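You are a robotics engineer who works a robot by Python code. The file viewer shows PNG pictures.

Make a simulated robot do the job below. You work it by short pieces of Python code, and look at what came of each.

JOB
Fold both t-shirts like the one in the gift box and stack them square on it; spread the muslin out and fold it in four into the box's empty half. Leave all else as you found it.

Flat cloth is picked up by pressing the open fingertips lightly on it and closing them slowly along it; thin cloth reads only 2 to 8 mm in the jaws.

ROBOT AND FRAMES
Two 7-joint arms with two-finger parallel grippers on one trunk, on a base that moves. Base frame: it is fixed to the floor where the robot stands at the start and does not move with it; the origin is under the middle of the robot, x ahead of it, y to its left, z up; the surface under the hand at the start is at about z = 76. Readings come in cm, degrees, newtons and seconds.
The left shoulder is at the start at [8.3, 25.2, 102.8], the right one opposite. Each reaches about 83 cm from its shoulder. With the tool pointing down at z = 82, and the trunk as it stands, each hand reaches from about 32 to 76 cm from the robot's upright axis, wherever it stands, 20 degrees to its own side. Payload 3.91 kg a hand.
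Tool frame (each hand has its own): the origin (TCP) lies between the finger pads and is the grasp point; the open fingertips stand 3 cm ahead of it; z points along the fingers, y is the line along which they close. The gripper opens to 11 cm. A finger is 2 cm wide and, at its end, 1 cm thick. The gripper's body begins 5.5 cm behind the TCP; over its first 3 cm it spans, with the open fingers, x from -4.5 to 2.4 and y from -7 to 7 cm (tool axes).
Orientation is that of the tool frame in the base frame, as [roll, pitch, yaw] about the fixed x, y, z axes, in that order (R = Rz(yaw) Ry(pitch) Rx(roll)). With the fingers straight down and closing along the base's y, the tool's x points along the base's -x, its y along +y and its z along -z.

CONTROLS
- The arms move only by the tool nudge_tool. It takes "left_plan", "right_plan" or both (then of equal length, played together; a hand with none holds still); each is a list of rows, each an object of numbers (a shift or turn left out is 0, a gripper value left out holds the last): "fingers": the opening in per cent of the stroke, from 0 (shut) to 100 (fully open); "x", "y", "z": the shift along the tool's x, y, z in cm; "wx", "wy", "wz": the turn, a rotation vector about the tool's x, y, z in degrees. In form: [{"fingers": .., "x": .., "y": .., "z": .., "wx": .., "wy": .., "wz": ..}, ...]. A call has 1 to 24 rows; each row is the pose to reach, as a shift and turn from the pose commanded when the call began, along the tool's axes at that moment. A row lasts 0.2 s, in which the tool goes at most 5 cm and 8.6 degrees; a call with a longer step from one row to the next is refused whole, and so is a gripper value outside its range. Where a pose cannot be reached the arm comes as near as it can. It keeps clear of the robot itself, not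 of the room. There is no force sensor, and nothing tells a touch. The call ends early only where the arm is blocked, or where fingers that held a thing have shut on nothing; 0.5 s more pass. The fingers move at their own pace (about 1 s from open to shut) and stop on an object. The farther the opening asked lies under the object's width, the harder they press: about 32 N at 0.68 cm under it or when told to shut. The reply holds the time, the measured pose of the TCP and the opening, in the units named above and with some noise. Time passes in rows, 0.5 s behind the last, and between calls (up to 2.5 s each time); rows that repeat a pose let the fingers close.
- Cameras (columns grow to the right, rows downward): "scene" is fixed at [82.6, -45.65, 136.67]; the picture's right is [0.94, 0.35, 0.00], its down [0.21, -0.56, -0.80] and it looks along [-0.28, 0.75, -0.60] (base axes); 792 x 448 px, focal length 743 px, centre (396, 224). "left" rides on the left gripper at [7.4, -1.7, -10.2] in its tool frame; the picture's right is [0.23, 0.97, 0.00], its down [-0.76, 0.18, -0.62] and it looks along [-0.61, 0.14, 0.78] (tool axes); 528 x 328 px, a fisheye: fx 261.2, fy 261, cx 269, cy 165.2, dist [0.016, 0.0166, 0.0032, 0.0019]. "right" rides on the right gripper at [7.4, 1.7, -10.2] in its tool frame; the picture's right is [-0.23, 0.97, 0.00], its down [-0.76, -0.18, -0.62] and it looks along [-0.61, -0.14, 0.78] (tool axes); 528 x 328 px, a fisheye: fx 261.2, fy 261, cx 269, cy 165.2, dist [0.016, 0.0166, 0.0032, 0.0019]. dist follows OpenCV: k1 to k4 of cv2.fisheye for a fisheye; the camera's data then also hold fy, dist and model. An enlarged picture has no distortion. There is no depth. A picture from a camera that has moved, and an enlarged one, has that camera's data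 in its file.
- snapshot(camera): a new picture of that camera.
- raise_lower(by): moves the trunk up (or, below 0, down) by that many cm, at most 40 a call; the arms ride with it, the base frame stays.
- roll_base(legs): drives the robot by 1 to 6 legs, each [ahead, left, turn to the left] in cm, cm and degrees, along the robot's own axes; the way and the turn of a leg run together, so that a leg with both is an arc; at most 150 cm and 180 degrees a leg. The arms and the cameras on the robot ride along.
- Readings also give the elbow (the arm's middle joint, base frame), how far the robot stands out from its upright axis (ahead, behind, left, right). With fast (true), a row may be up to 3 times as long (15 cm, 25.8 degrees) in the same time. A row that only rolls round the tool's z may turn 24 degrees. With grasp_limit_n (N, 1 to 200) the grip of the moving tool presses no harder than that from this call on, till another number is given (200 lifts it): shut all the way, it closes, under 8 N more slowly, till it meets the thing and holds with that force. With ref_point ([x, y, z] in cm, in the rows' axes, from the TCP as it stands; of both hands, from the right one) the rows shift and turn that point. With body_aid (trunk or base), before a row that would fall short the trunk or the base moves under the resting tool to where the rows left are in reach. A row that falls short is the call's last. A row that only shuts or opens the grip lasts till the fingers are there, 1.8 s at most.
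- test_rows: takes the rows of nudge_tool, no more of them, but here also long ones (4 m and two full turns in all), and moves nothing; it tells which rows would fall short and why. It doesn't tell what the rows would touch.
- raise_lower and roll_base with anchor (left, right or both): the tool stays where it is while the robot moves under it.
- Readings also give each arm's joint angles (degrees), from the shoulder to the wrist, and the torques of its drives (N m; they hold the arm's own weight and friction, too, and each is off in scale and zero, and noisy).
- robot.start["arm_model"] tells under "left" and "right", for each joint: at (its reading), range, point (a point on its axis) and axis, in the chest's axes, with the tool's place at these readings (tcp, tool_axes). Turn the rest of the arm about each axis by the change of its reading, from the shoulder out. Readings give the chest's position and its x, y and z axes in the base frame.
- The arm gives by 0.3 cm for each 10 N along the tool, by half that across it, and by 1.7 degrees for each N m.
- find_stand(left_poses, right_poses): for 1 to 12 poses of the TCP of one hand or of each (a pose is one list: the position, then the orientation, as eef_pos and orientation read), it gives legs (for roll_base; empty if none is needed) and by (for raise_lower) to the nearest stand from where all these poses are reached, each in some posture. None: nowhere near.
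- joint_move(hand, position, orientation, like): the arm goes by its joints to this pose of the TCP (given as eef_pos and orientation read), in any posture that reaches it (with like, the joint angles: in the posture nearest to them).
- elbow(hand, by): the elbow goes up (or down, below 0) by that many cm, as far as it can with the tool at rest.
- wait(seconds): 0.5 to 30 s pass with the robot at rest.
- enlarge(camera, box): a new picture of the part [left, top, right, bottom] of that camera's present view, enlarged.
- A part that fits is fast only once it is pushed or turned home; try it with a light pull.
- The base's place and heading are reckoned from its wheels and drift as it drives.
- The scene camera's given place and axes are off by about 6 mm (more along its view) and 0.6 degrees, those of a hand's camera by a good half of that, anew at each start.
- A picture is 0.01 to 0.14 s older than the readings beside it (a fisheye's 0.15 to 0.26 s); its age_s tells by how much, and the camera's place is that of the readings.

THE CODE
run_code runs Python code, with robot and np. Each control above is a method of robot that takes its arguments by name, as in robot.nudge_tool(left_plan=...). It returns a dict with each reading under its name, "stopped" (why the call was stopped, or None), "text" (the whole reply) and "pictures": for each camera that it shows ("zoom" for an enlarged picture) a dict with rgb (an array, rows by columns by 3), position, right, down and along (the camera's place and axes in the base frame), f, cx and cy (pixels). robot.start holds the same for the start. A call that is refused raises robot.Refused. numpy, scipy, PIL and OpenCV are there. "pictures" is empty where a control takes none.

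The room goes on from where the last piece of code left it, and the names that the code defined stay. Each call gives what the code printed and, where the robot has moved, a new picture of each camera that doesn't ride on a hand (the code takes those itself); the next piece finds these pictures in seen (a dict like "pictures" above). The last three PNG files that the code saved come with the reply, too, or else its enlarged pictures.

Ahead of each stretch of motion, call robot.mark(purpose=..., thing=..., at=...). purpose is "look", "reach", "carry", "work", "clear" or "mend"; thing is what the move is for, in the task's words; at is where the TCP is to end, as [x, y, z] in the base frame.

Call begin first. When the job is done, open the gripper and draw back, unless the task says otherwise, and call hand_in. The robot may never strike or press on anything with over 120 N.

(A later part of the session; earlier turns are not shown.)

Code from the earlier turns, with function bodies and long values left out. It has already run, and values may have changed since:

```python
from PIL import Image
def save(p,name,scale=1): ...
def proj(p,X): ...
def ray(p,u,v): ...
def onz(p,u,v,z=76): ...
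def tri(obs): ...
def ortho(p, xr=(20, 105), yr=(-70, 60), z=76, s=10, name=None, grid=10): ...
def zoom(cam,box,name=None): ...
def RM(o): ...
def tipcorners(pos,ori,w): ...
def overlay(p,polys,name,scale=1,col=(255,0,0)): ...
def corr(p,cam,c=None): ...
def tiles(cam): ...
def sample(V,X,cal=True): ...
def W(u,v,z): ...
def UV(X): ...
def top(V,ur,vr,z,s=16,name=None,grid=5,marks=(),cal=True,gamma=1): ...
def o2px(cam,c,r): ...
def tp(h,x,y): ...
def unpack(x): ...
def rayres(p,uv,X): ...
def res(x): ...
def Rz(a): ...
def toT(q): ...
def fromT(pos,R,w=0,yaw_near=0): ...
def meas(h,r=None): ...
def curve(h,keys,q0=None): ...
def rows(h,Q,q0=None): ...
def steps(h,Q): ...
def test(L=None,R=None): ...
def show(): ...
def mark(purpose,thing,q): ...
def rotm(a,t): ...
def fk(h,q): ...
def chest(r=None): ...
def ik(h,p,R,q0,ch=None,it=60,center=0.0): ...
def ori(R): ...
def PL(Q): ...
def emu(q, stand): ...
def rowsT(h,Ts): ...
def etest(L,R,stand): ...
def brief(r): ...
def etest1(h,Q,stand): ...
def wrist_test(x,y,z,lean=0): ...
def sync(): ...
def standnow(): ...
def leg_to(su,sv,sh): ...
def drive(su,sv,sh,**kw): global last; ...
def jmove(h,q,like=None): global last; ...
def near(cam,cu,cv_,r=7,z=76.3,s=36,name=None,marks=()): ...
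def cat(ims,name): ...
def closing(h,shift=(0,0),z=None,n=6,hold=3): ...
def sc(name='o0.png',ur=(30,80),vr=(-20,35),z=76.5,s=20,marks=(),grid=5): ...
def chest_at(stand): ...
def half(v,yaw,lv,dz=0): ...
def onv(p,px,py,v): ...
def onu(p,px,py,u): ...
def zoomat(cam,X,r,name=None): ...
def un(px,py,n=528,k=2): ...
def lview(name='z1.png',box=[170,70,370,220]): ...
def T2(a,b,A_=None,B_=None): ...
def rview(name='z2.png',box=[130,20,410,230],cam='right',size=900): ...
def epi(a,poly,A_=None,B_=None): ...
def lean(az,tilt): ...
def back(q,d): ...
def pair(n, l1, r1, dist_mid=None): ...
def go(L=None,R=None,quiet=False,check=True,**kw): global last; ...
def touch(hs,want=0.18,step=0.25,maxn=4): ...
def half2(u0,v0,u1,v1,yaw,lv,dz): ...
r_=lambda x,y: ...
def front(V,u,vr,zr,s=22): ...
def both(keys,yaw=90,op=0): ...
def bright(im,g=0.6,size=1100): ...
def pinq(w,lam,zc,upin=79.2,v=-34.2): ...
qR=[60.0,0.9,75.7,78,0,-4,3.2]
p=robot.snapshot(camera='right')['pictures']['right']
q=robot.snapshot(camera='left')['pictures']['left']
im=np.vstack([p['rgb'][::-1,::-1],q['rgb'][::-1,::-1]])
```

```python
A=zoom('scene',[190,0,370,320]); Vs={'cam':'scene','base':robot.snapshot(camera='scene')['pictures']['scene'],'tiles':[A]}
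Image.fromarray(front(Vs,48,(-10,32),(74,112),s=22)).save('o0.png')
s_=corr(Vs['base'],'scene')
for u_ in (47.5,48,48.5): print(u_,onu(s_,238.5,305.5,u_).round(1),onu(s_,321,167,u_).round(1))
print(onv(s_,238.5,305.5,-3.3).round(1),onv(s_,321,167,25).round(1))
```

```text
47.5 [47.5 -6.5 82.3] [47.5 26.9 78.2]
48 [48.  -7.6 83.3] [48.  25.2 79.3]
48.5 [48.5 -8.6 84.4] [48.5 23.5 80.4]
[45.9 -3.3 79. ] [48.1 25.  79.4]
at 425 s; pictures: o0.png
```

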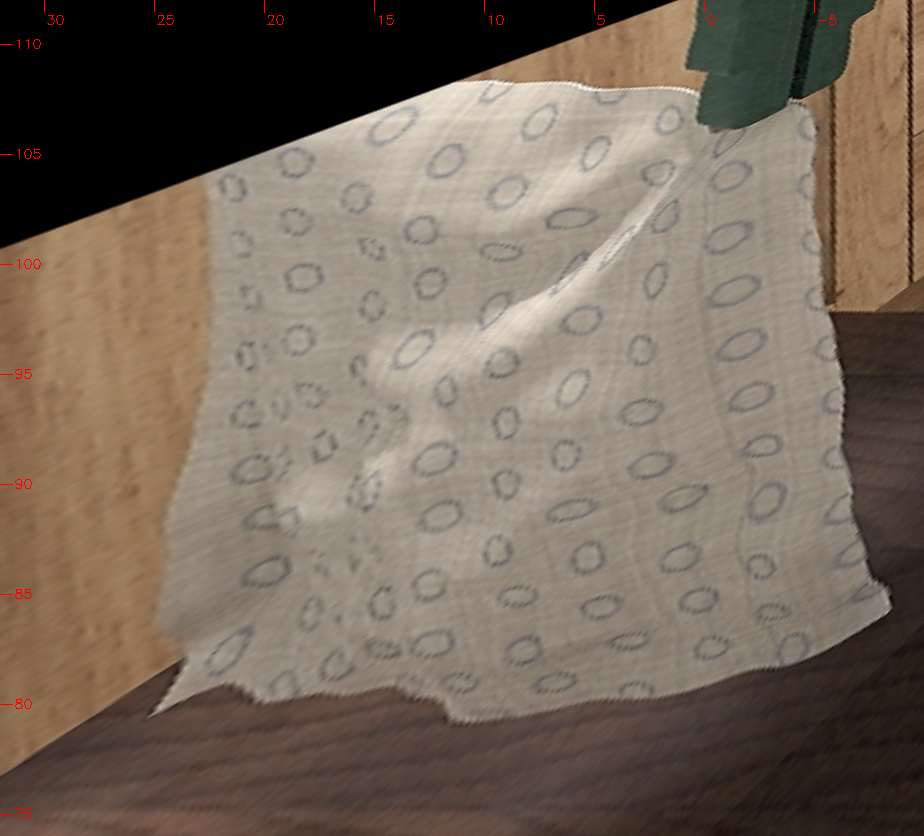

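```python
vl,vr_=24.3,-2.2
mark('work','muslin, spread out',[72.5,vr_,84.7,90,-10,-8,0])
K=[(3,52,103.3,0),(7,58.5,97.5,-3),(11,66,91,-7),(15,72.5,85,-10)]
go([(k,[u+0.5*min(1,k/11),vl,z+0.3+0.4*(1-k/15),-90,lu,15,0]) for k,u,z,lu in K],[(k,[u,vr_,z-0.3,90,lu,-8,0]) for k,u,z,lu in K])
sc('o0.png',ur=(42,77),vr=(-10,32),z=76.1,s=20)
Vr=tiles('right'); Vl=tiles('left')
top(Vr,(42,77),(-10,32),75.85,s=20,name='o1.png'); top(Vl,(42,77),(-10,32),76.25,s=20,name='o2.png')
```

```text
left at [ 73.01  24.27  85.26 -90.18  -9.83  14.91   0.08] err [ 0.01 -0.03 -0.04 -0.18  0.17 -0.09]
    q [116.0, 43.4, -99.0, 79.0, 97.9, -63.4, -56.9] tau [20.43, 0.58, 7.29, 0.92, 0.15, 0.11, -0.1] elbow [ 42.95  45.04 111.61]
right at [72.52 -2.13 84.63 90.12 -9.92 -7.86  0.14] err [ 0.02  0.07 -0.07  0.12  0.08  0.14]
    q [112.8, 10.9, -94.4, 68.5, 83.1, -71.5, -31.2] tau [21.82, 0.55, 7.92, -0.64, -0.19, 0.2, 0.04] elbow [ 50.07 -29.44 109.8 ]
t 428.2 chest [15.0, 1.81, 113.67] base [10.48, 1.01, 10.4]
at 429 s; pictures: scene, o0.png, o1.png, o2.png
```

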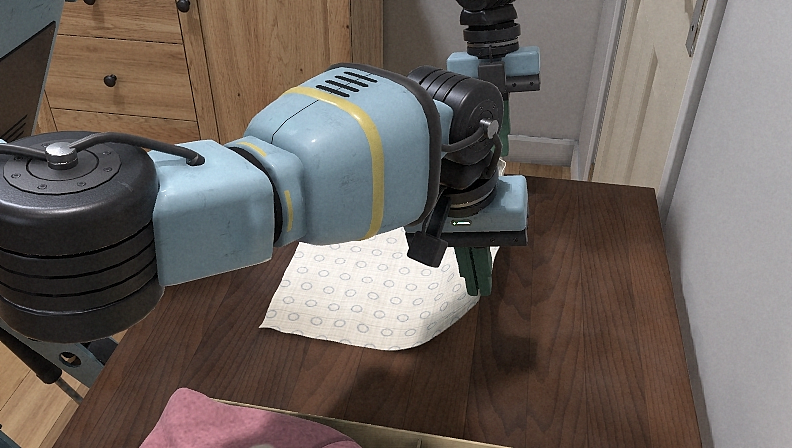

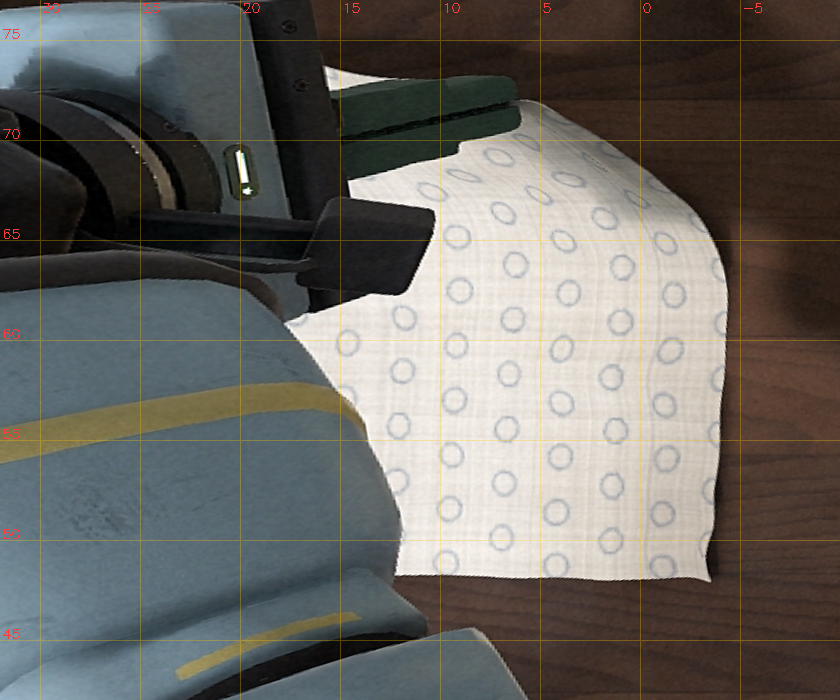

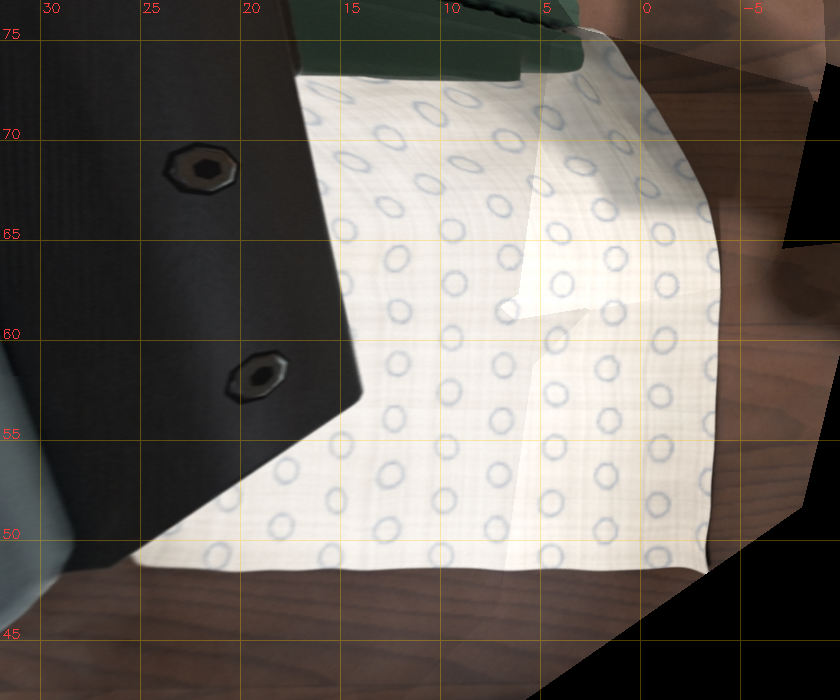

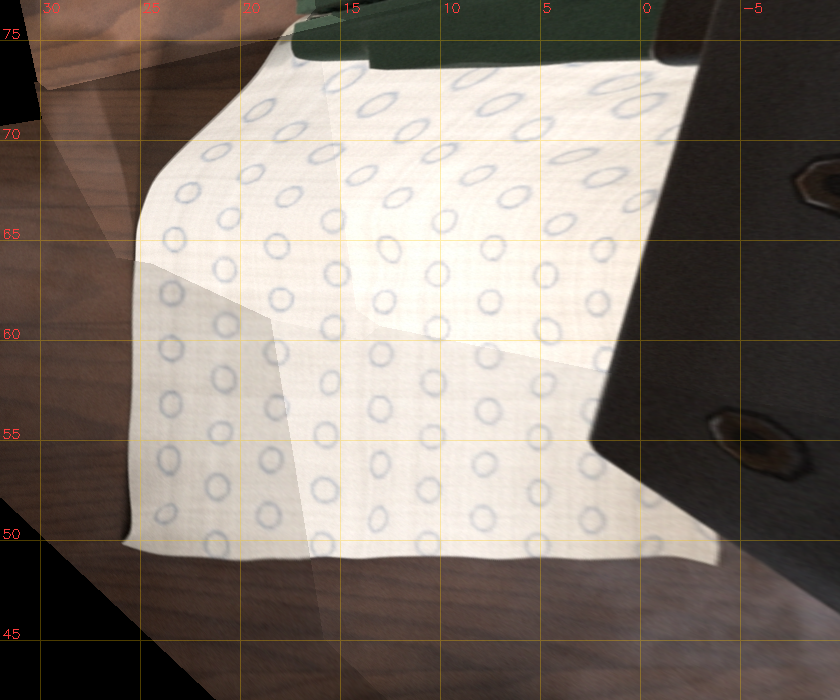

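```python
mark('work','muslin, first fold',[50,-2,77.2,90,-42,-6,0])
K=[(3,68,87.3,-13,0.15),(6,62,87.4,-20,0.45),(9,55.5,84,-30,0.8),(12,51.4,80,-38,1),(14,50,77.65,-42,1)]
L=[(k,[u+0.4,vl+0.6*f,z,-90,lu,15-3*f,0]) for k,u,z,lu,f in K]; R=[(k,[u,vr_+0.2*f,z-0.4,90,lu,-8+2*f,0]) for k,u,z,lu,f in K]
go(L,R)
a=near('left',54,22,r=10,z=76.3,s=32); b=near('right',54,1,r=10,z=75.9,s=32)
cat([a,b],'o0.png'); rview('o1.png'); lview('o2.png')
```

```text
left at [ 50.39  24.84  77.59 -89.73 -41.79  11.86   0.08] err [-0.01 -0.06 -0.06  0.27  0.21 -0.14]
    q [93.2, 74.0, -112.3, 140.7, 0.5, -54.5, 10.3] tau [7.2, 3.67, 4.5, 4.45, -0.38, -0.34, -0.01] elbow [ 27.07  55.54 106.58]
right at [ 49.98  -1.96  77.21  90.15 -42.05  -5.92   0.14] err [-0.02  0.04 -0.04  0.15 -0.05  0.08]
    q [105.4, 10.5, -119.9, 126.0, 22.5, -93.3, 38.3] tau [14.42, -1.15, 6.87, 2.16, -0.51, -0.53, -0.02] elbow [ 49.1  -29.55 104.09]
t 432.0 chest [15.03, 1.83, 113.52] base [10.48, 1.01, 10.4]
at 432 s; pictures: scene, o0.png, o1.png, o2.png
```

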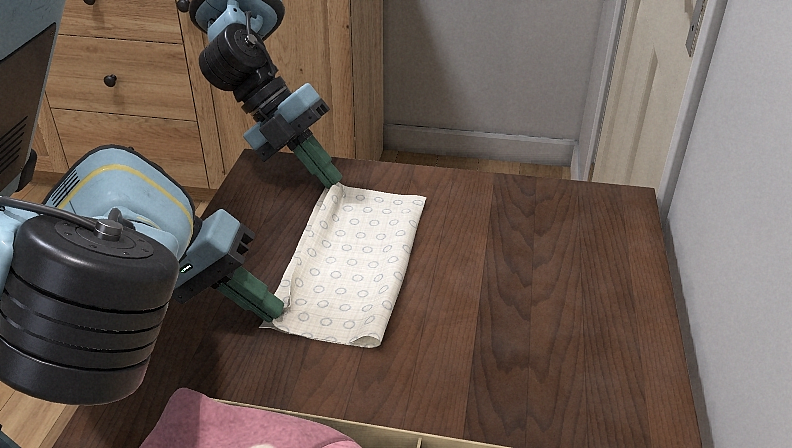

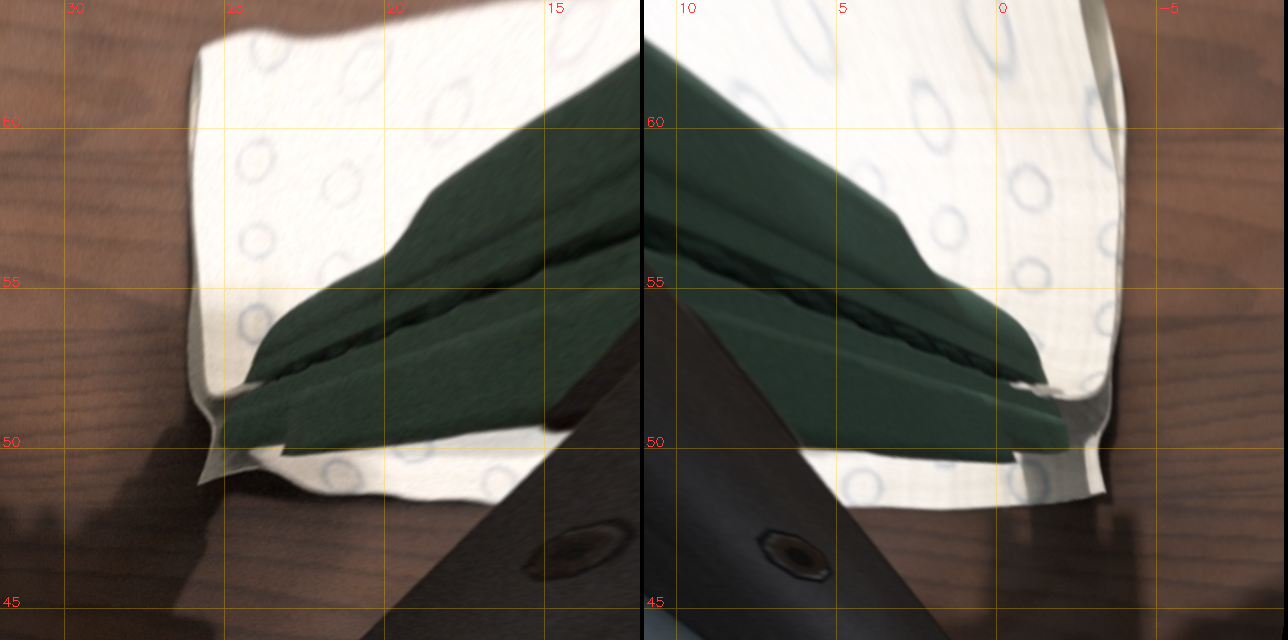

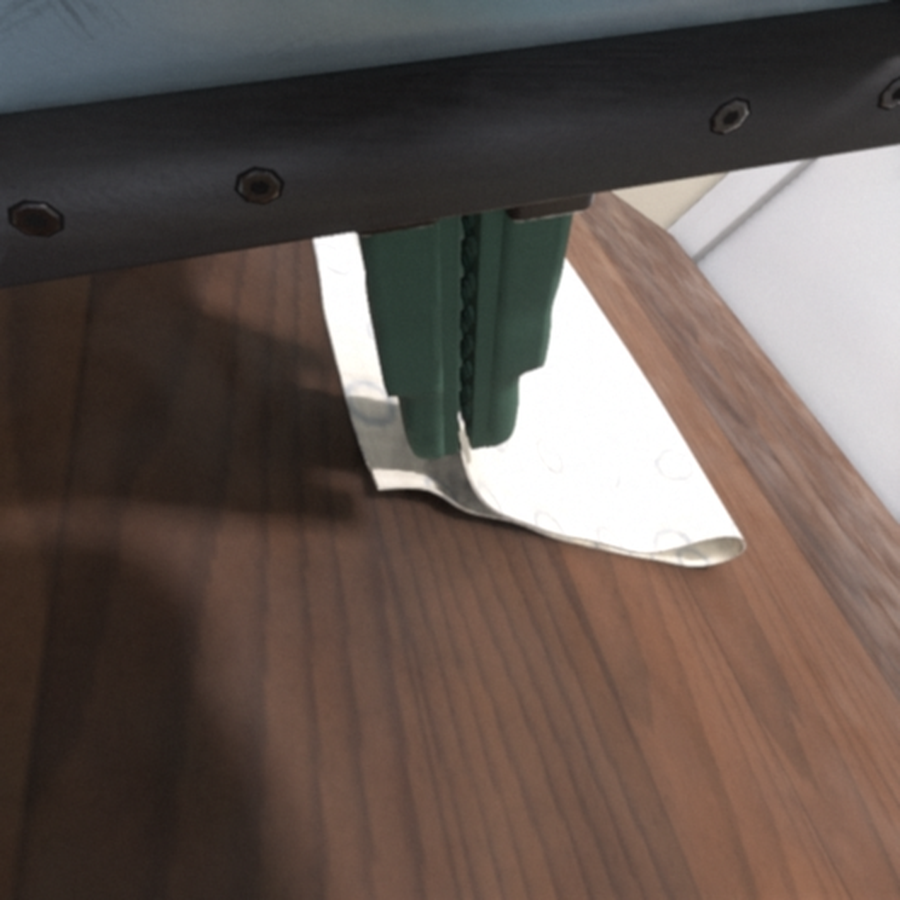

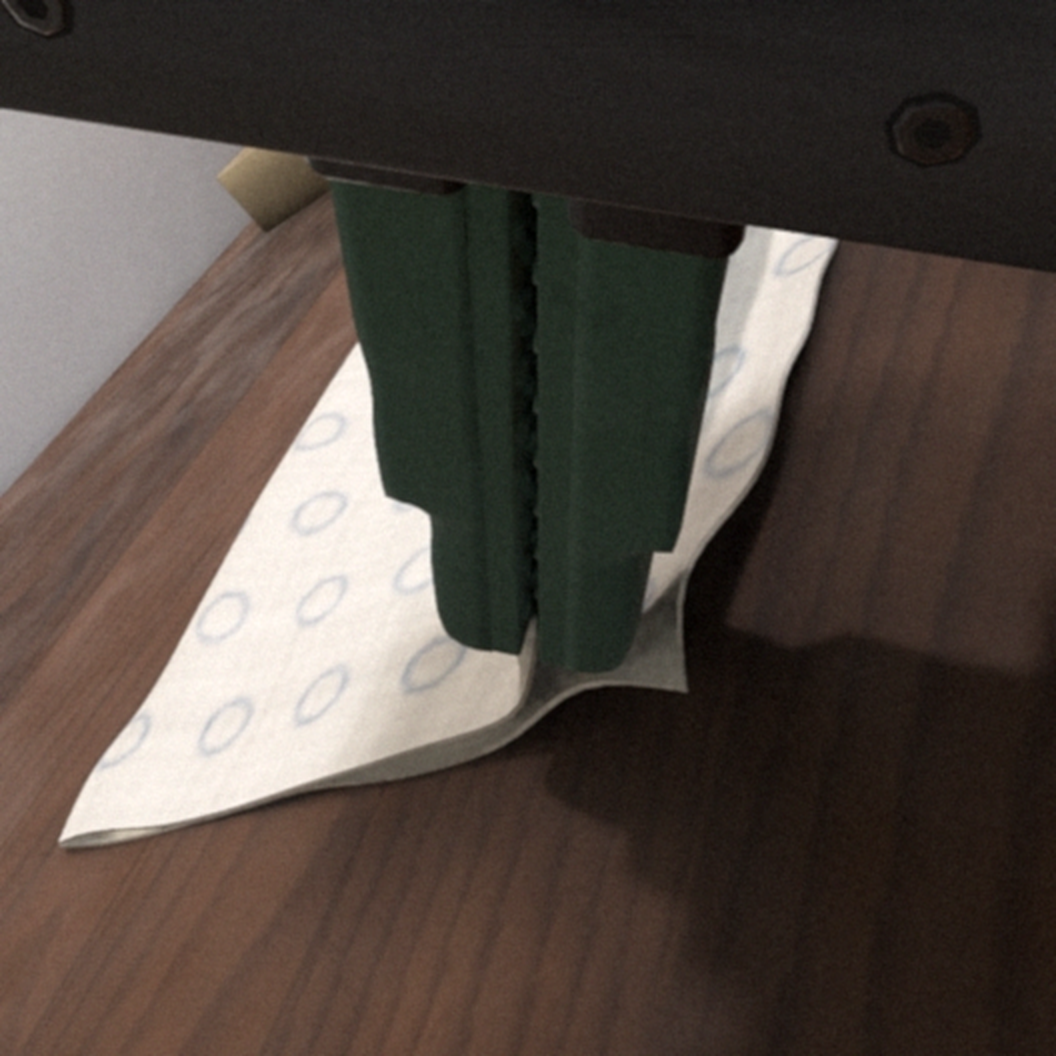

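```python
mark('clear','muslin, first fold',[46,-22,94,50,0,-5,4])
L=[(2,[49.55,25.0,77.45,-90,-36,12,0]),(3,[49.5,25.0,77.6,-90,-35,12,1.5]),(4,[49.3,25.0,77.6,-90,-33,12,1.5]),(8,[46.3,25.0,77.15,-90,-12,10,1.5]),(10,[46,25.2,80,-85,-5,8,2.4]),(16,[50.5,25.4,86,-48,0,4,3.6]),(24,[55.8,25.2,81,0,0,0,3.8])]
R=[(2,[49.9,-2.05,77.1,90,-40,-6,0]),(3,[49.85,-2.05,77.25,90,-39,-6,1.5]),(4,[49.6,-2.05,77.25,90,-37,-6,1.5]),(8,[46.2,-2.05,76.7,90,-14,-5,1.5]),(10,[45.8,-2.3,80,88,-6,-4,2.4]),(16,[45.5,-9,91,75,0,-5,3.6]),(24,[46,-22,94,50,0,-5,4])]
go(L,R)
sc('o0.png',ur=(42,70),vr=(-10,32),z=76.2,s=24)
z1=zoomat('scene',(54,22,76.5),7); z2=zoomat('scene',(55,0,76.5),7)
Image.fromarray(np.vstack([z1['rgb'],z2['rgb']])).resize((1100,1244),Image.LANCZOS).save('o1.png')
near('left',55.5,22,r=9,z=76.3,s=48,name='o2.png');
```

```text
left at [55.75 25.19 81.    0.2  -0.    0.1   3.67] err [-0.05 -0.01  0.    0.2  -0.    0.1 ]
    q [117.2, 53.9, -106.3, 113.8, 82.8, -74.7, 60.9] tau [14.52, -0.56, 6.57, 0.98, 0.3, -0.12, -0.14] elbow [ 38.69  49.58 111.39]
right at [ 45.99 -21.94  93.95  49.91   0.15  -5.1    3.94] err [-0.01  0.06 -0.05 -0.09  0.15 -0.1 ]
    q [122.3, 59.5, -87.6, 136.5, 97.3, -87.7, 27.5] tau [12.33, -0.9, 6.65, -1.66, -0.1, -0.06, 0.08] elbow [ 36.46 -53.16 114.1 ]
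t 437.3 chest [15.04, 1.86, 113.43] base [10.48, 1.01, 10.4]
at 437 s; pictures: scene, o0.png, o1.png, o2.png
```

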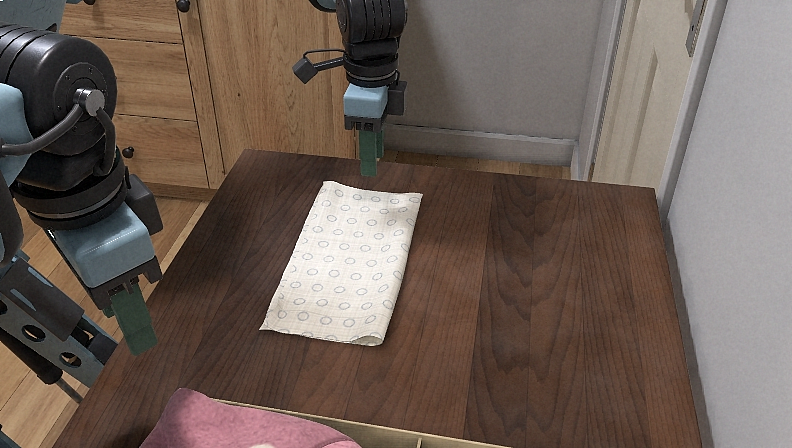

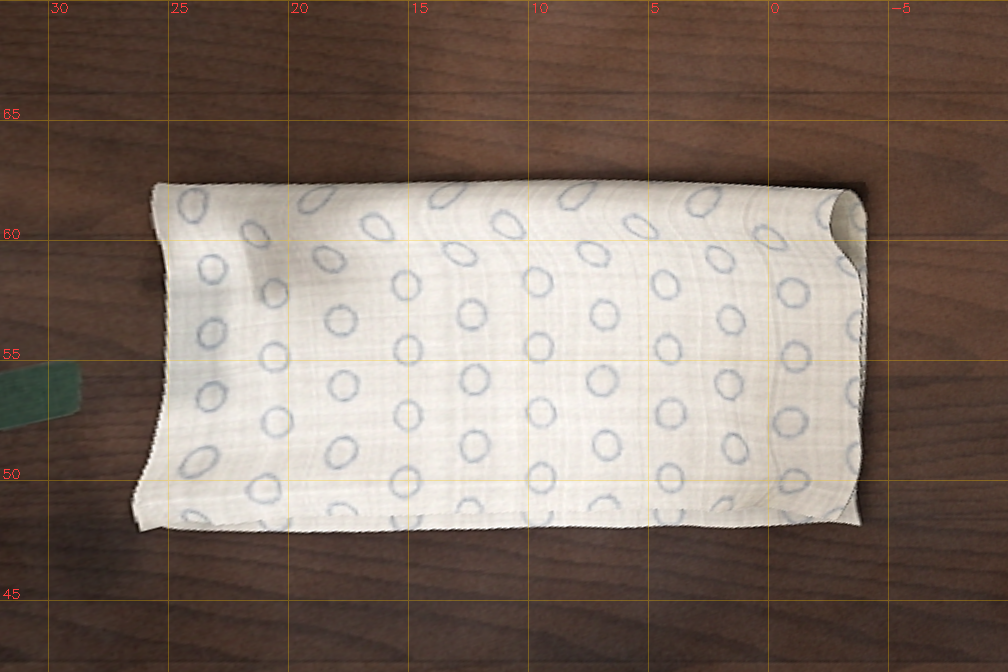

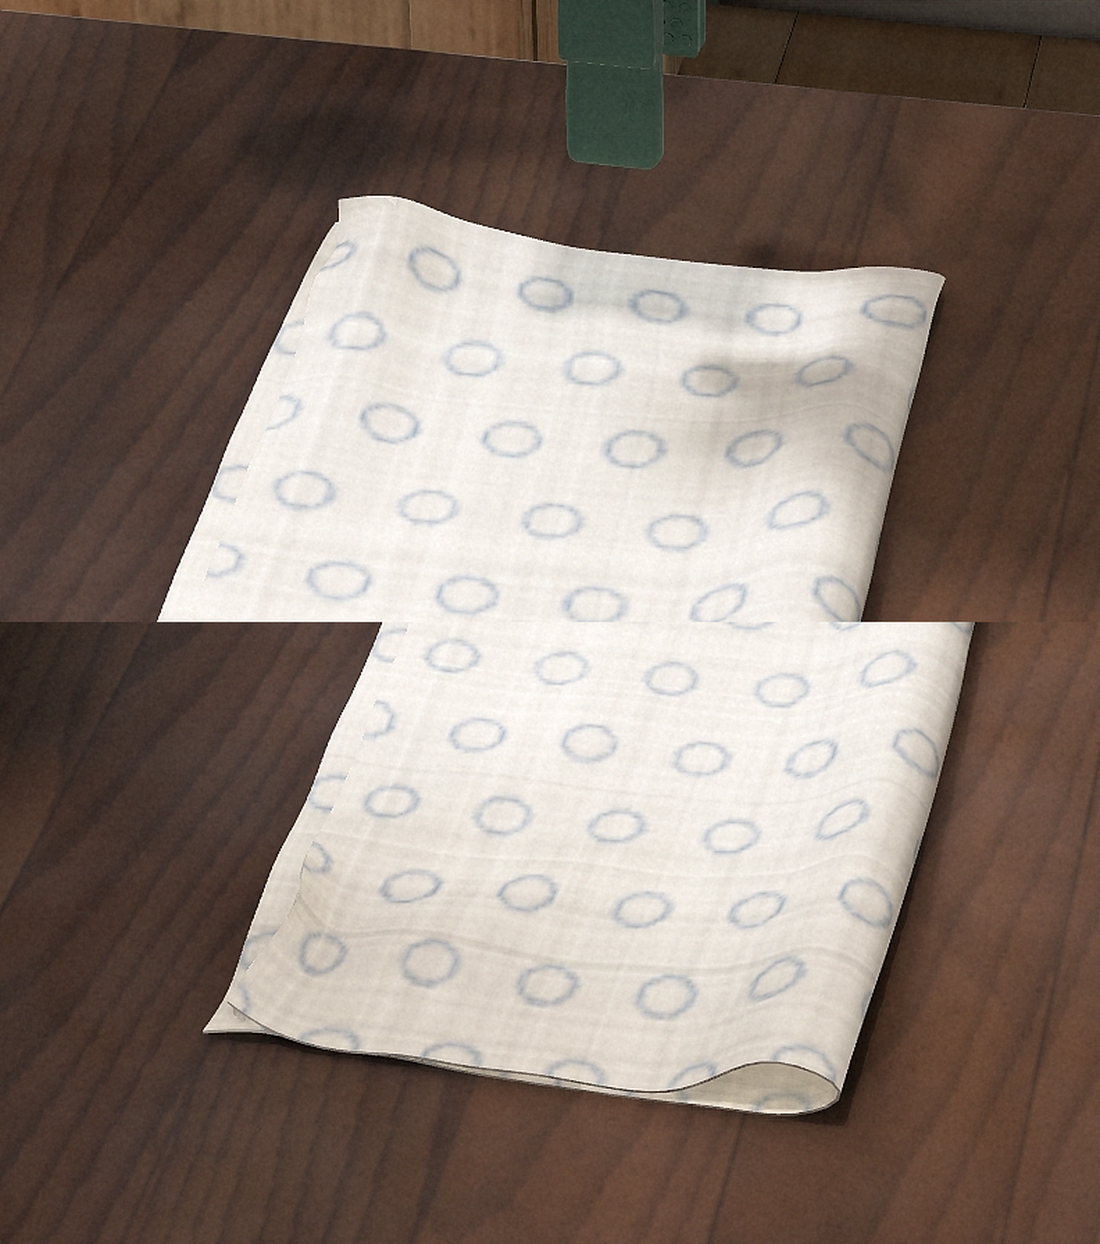

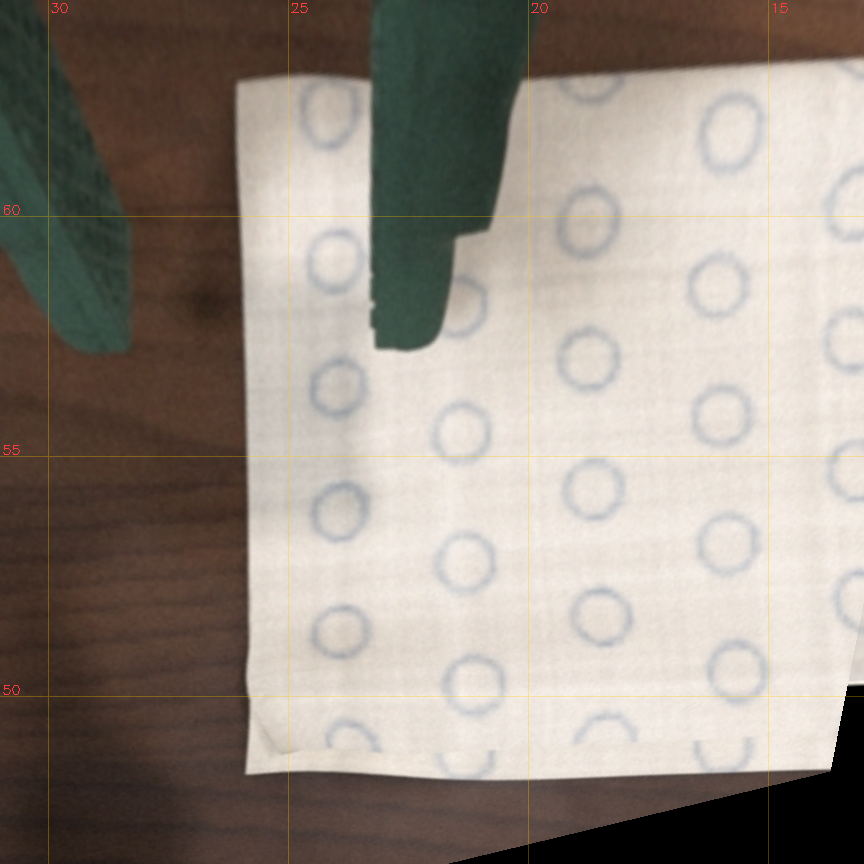

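```python
mark('reach','muslin, end of the folded strip',[55.5,24.6,76.1,0,0,2,3.6])
go([(4,[55.5,24.6,76.15,0,0,2,3.6])],quiet=True)
touch(['left'])
go(closing('left',shift=(0,-1.4)),quiet=True); print(meas('left'))
if meas('left')[6]>0.2:
    mark('work','muslin, second fold',[55.3,-0.4,77.9,0,0,-25,0])
    go([(3,[55.5,21.5,81,0,0,3,0]),(6,[55.5,17.3,85.3,0,0,0,0]),(9,[55.4,11.5,86.8,0,0,-6,0]),(11,[55.4,8,86,0,0,-10,0])])
sc('o0.png',ur=(42,70),vr=(-10,32),z=76.2,s=24); zoomat('scene',(55,8,80),11,'o1.png'); lview('o2.png')
```

```text
{'left': (np.float64(76.07), np.float64(0.17))}
[55.55 23.24 76.13 -0.01 -0.3   2.1   0.32]
left at [55.38  7.99 86.02  0.2   0.03 -9.9   0.22] err [-0.02 -0.01  0.02  0.2   0.03  0.1 ]
    q [122.3, 21.1, -103.6, 105.0, 89.9, -87.1, 83.6] tau [17.42, 0.84, 7.31, 0.28, 0.17, -0.34, -0.15] elbow [ 48.91  33.6  114.4 ]
right at [ 45.99 -21.91  93.95  49.91   0.07  -5.03   3.94] err [-0.01  0.09 -0.05 -0.09  0.07 -0.03]
    q [123.4, 59.4, -89.1, 136.5, 97.4, -87.0, 27.4] tau [12.57, -0.34, 6.82, -1.78, -0.11, -0.02, 0.07] elbow [ 36.38 -53.16 114.52]
t 443.6 chest [15.04, 1.86, 113.49] base [10.48, 1.01, 10.4]
at 444 s; pictures: scene, o0.png, o1.png, o2.png
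```

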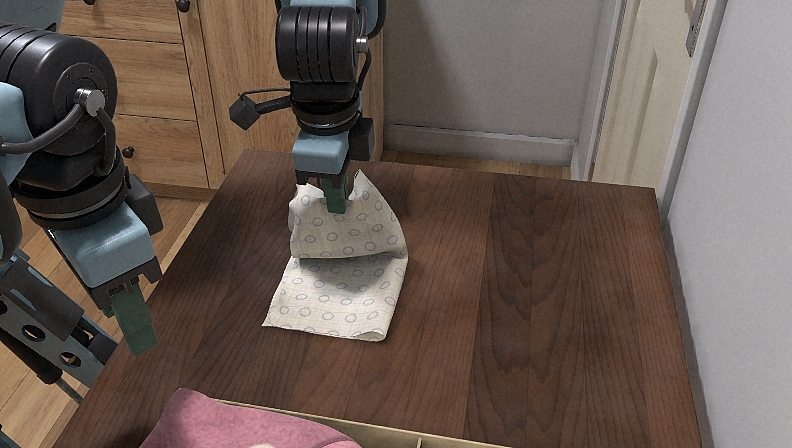

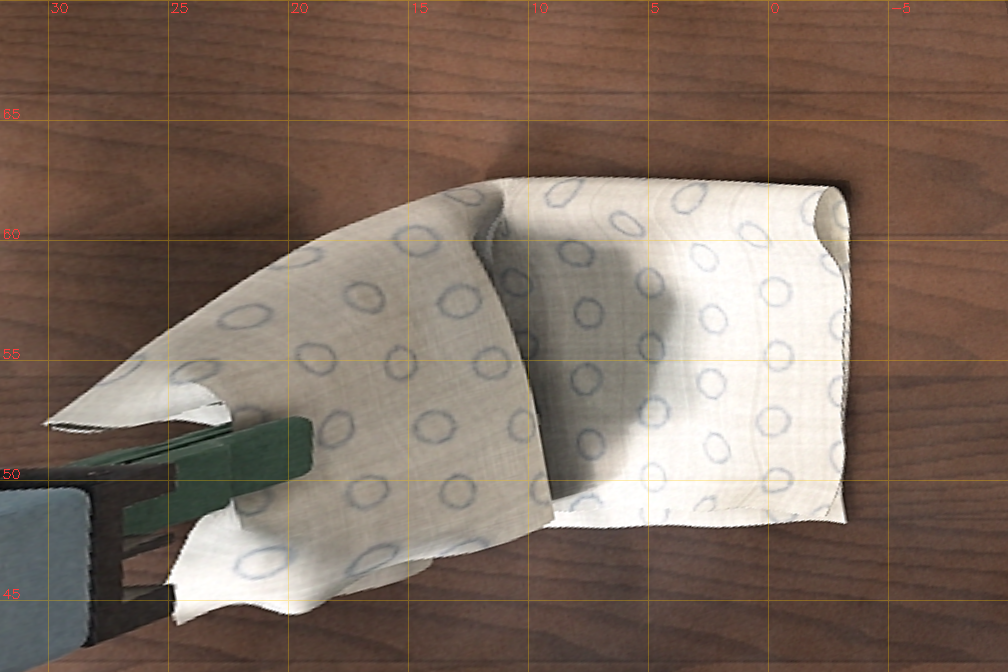

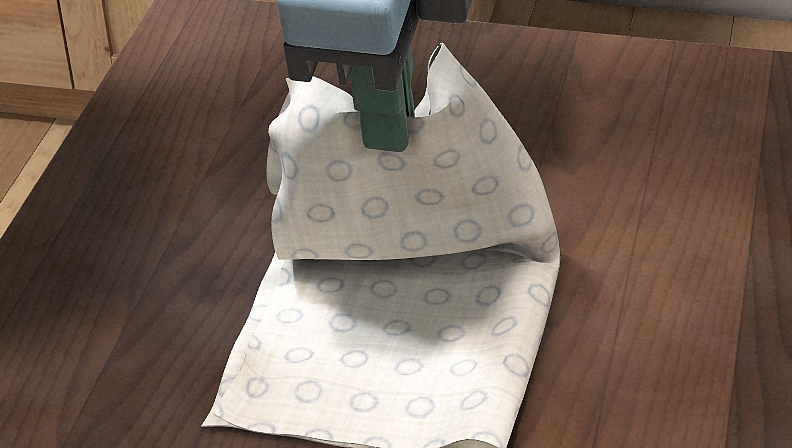

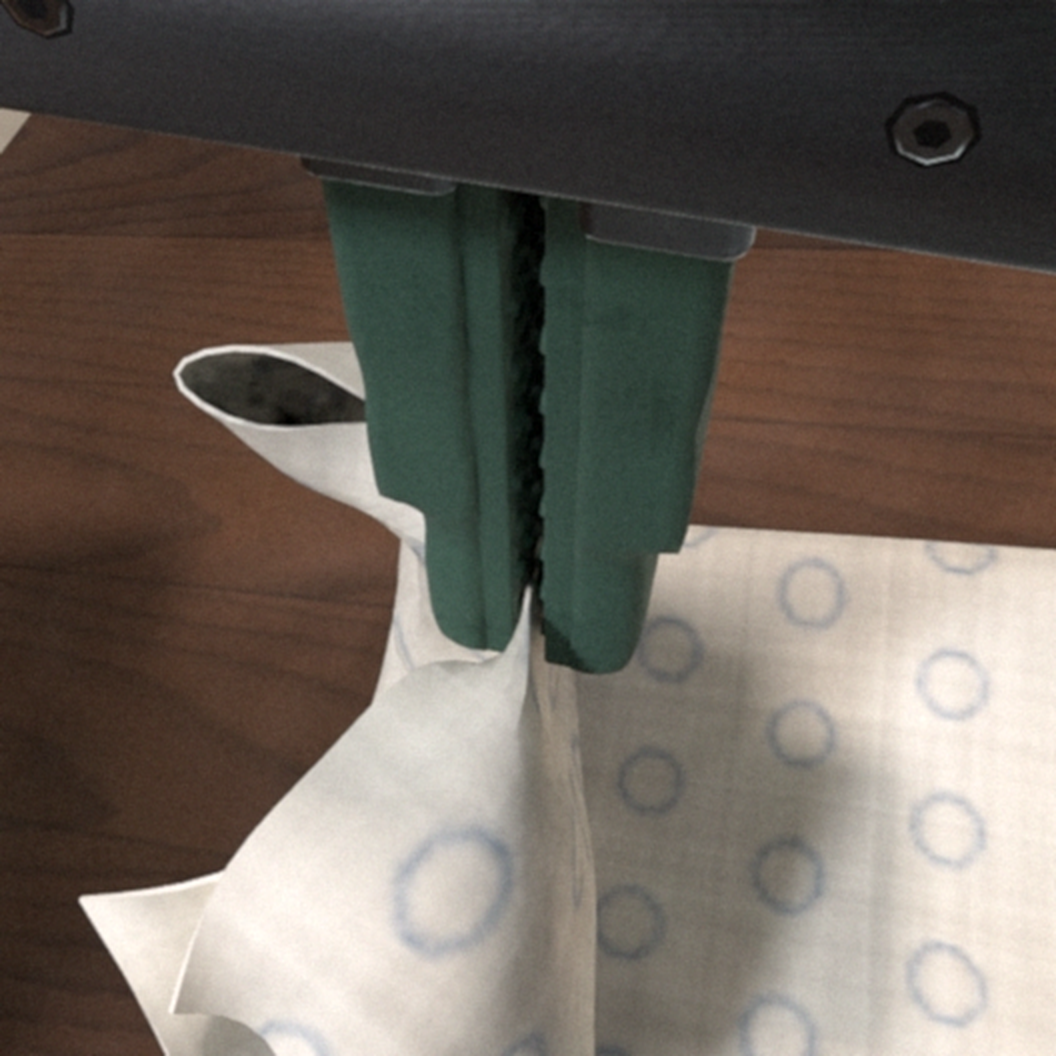

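```python
go([(3,[55.4,3.8,82.8,0,0,-17,0]),(6,[55.4,1.0,79.5,0,0,-25,0]),(8,[55.4,0.2,77.9,0,0,-28,0])])
sc('o0.png',ur=(42,70),vr=(-10,22),z=76.4,s=24); near('left',55.4,4,r=10,z=76.5,s=40,name='o1.png'); lview('o2.png')
```

```text
left at [ 55.41   0.2   77.9   -0.02   0.09 -27.9    0.22] err [ 0.01 -0.   -0.   -0.02  0.09  0.1 ]
    q [113.6, -6.5, -112.6, 76.9, 88.1, -95.3, 84.3] tau [17.8, -0.77, 5.95, -0.34, 0.27, -0.84, -0.13] elbow [ 49.48  17.83 109.  ]
right at [ 45.97 -21.94  93.98  49.91   0.15  -5.1    3.94] err [-0.03  0.06 -0.02 -0.09  0.15 -0.1 ]
    q [123.4, 59.4, -89.1, 136.5, 97.5, -87.0, 27.4] tau [12.59, -0.14, 6.95, -1.55, 0.03, -0.01, 0.06] elbow [ 36.39 -53.16 114.61]
t 446.0 chest [15.05, 1.84, 113.49] base [10.48, 1.01, 10.4]
at 446 s; pictures: scene, o0.png, o1.png, o2.png
```

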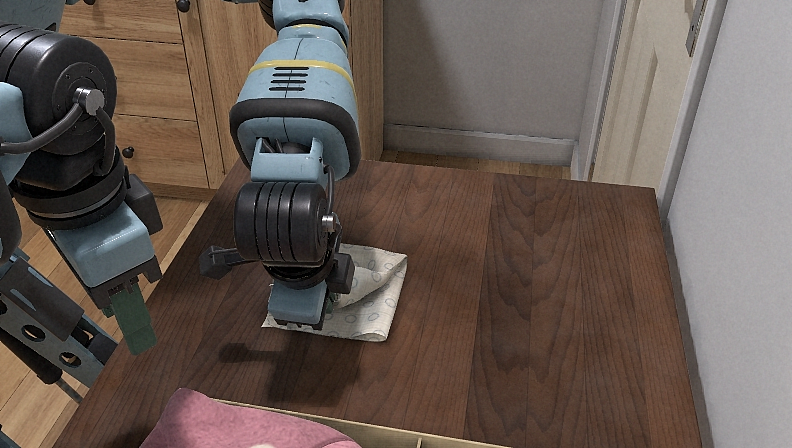

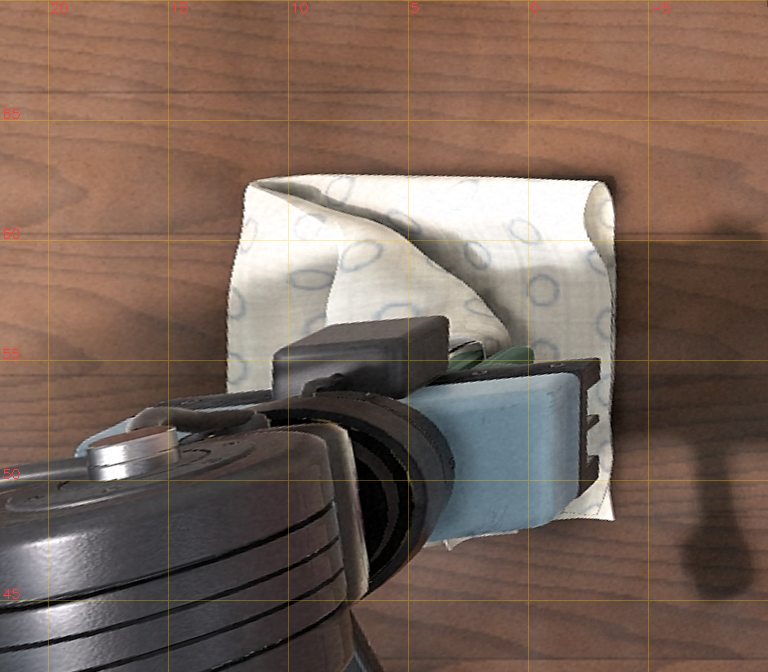

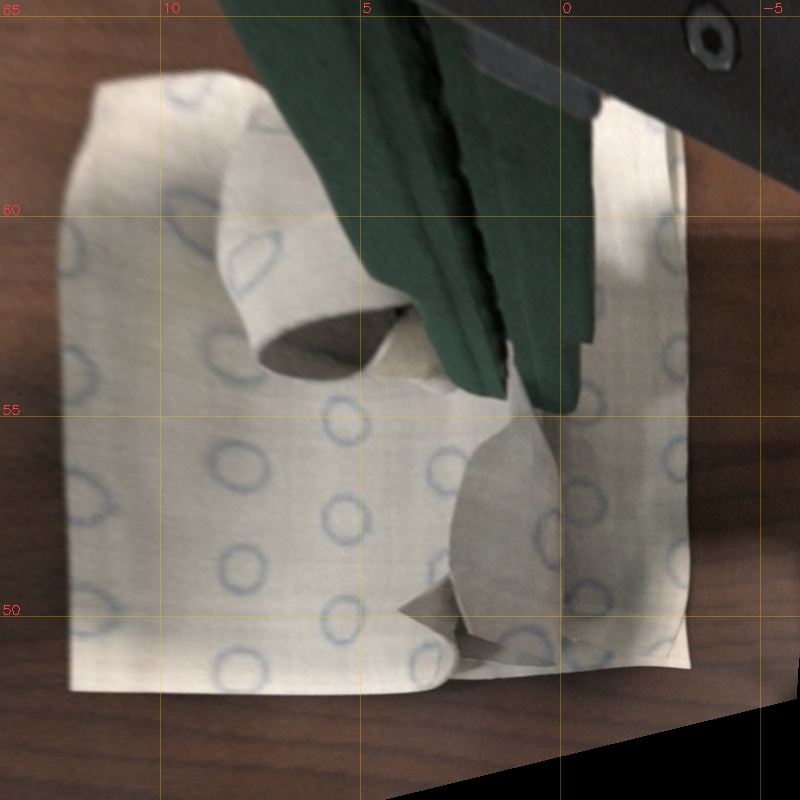

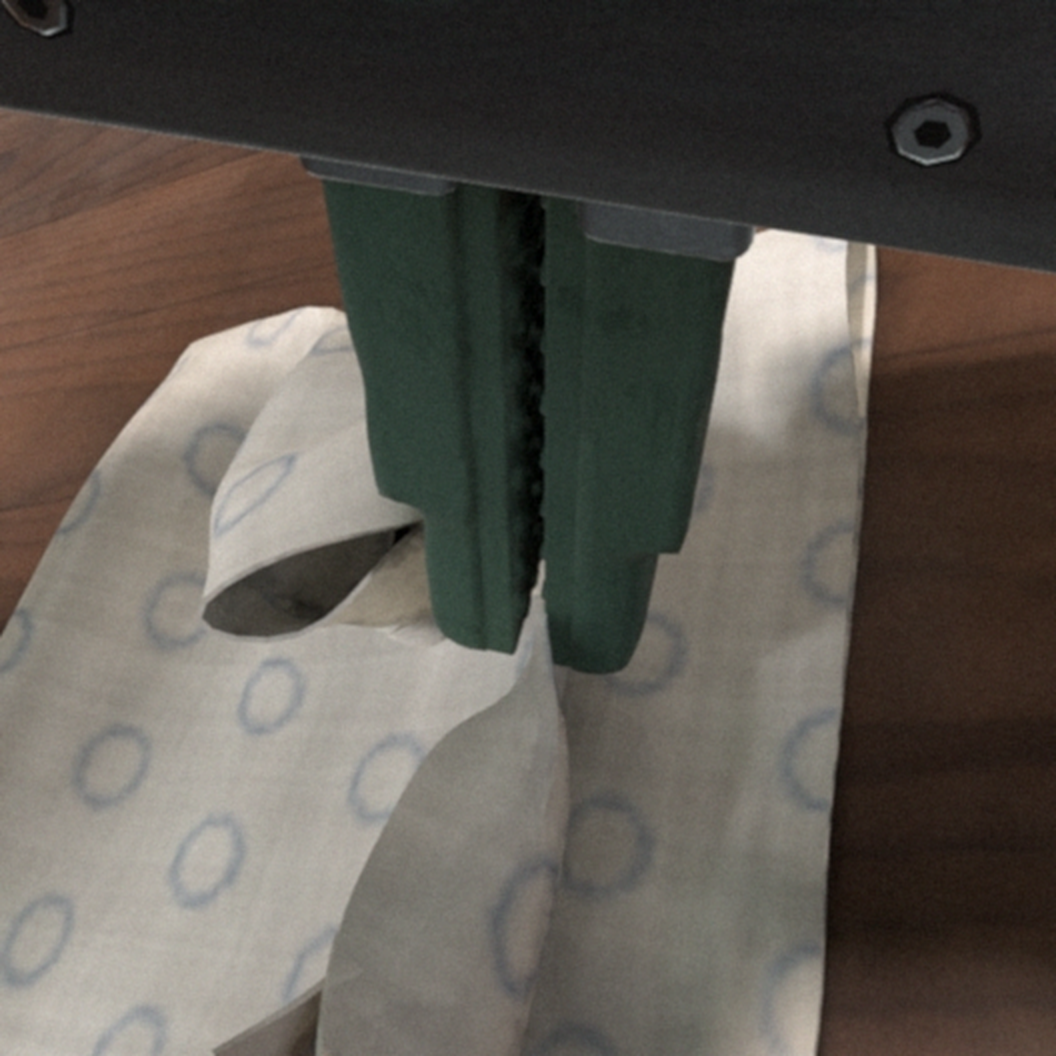

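```python
mark('clear','muslin, second fold',[55.4,2,87,0,0,0,3])
L=[(1,[55.4,0.2,77.95,0,0,-28,1.7]),(2,[55.4,0,77.95,0,0,-27,1.7]),(6,[55.4,-4.3,77.35,0,0,-8,1.7]),(8,[55.4,-5,81,0,0,-3,2.4]),(12,[55.4,3,88,0,0,0,3])]
go(L)
sc('o0.png',ur=(44,68),vr=(-8,18),z=76.4,s=34); near('left',55.4,4,r=10,z=76.5,s=40,name='o2.png'); zoomat('scene',(55,4,77),8,'o1.png');
```

```text
left at [55.38  3.02 87.99 -0.   -0.1   0.1   3.1 ] err [-0.02  0.02 -0.01 -0.   -0.1   0.1 ]
    q [121.5, 20.1, -98.0, 104.4, 91.5, -82.4, 83.9] tau [18.3, 0.0, 7.36, 0.29, 0.27, -0.31, -0.13] elbow [ 49.1   33.05 113.89]
right at [ 45.98 -21.94  93.98  49.91   0.15  -5.1    3.94] err [-0.02  0.06 -0.02 -0.09  0.15 -0.1 ]
    q [123.9, 59.5, -88.8, 136.6, 97.9, -87.2, 27.5] tau [12.9, -1.65, 6.47, -1.84, 0.0, -0.06, 0.01] elbow [ 36.49 -53.18 114.39]
t 449.4 chest [15.1, 1.85, 113.26] base [10.48, 1.01, 10.4]
at 449 s; pictures: scene, o0.png, o2.png, o1.png
```

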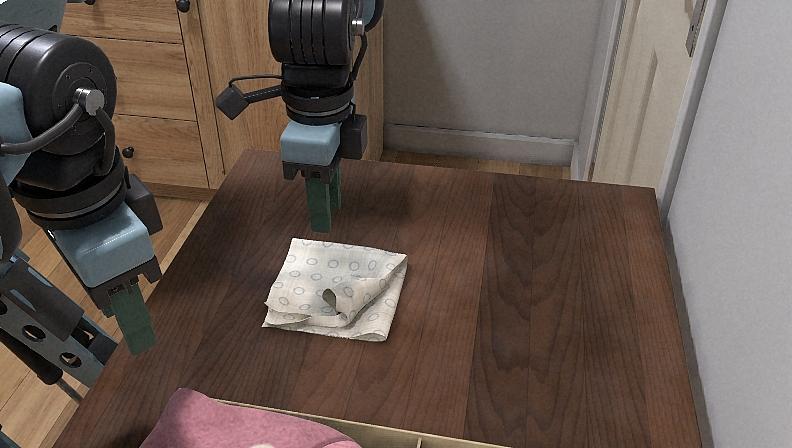

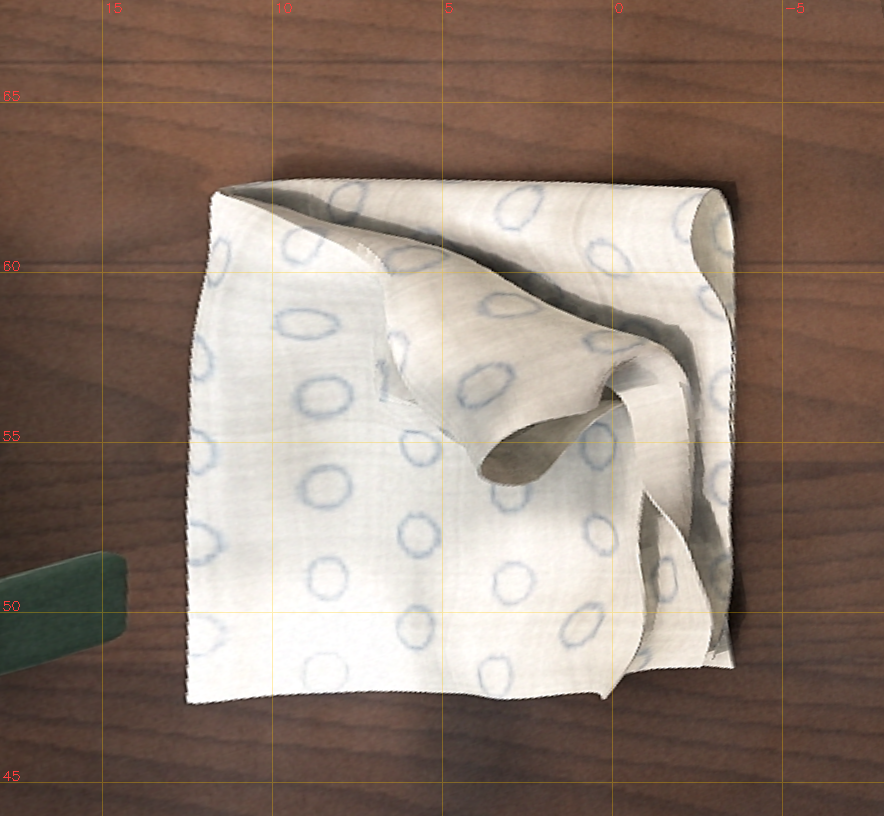

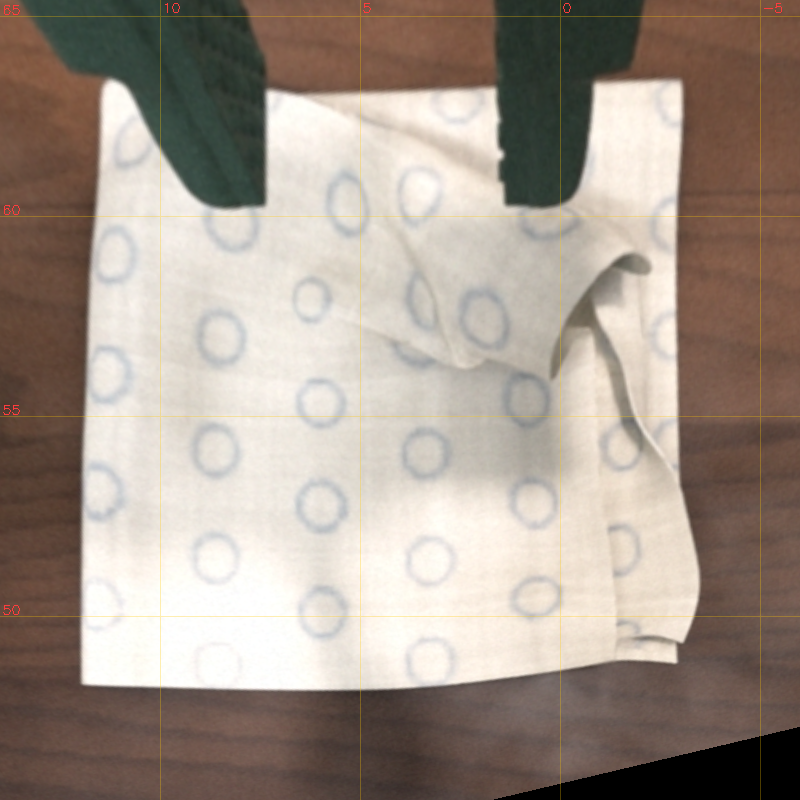

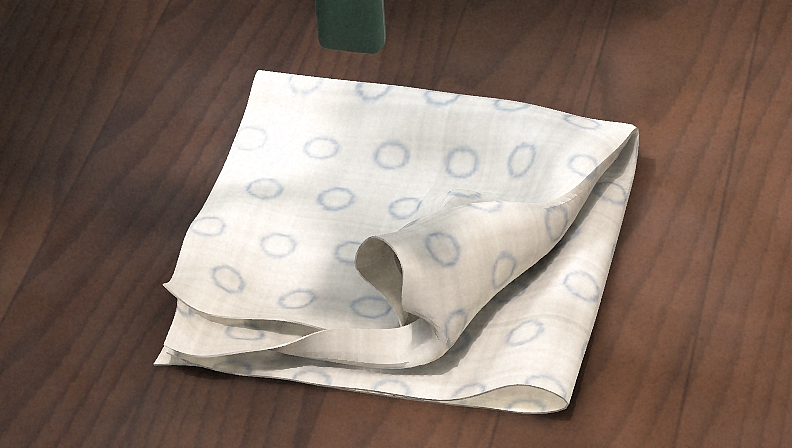

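```python
mark('mend','muslin, curled corner',[62.3,-1.6,79,0,-20,0,0])
go([(4,[51.5,1.8,82,0,-22,0,0]),(7,[52.6,1.2,77.7,0,-30,0,0]),(10,[55.3,0.6,77.7,0,-30,0,0]),(13,[57.6,0,79.1,0,-27,0,0]),(16,[60.3,-1,79.2,0,-22,0,0]),(18,[62.3,-1.6,79,0,-18,0,0]),(22,[60,4,88,0,-5,0,3])])
sc('o0.png',ur=(44,68),vr=(-8,18),z=76.4,s=34); near('left',55.4,4,r=10,z=76.5,s=40,name='o2.png'); zoomat('scene',(55,4,77),8,'o1.png');
```

```text
left at [60.01  4.   87.95  0.1  -5.2  -0.11  3.  ] err [ 0.01 -0.   -0.05  0.1  -0.2  -0.11]
    q [123.1, 20.1, -101.3, 99.4, 88.3, -78.9, 79.5] tau [18.81, -0.22, 7.44, -0.17, 0.2, -0.37, -0.1] elbow [ 49.01  33.07 115.1 ]
right at [ 45.98 -21.95  93.96  49.91   0.15  -5.1    3.94] err [-0.02  0.05 -0.04 -0.09  0.15 -0.1 ]
    q [123.3, 59.5, -89.2, 136.5, 97.3, -86.9, 27.4] tau [13.11, -0.98, 7.14, -1.6, -0.06, -0.08, 0.06] elbow [ 36.37 -53.16 114.59]
t 454.3 chest [15.04, 1.83, 113.55] base [10.48, 1.01, 10.4]
at 454 s; pictures: scene, o0.png, o2.png, o1.png
```

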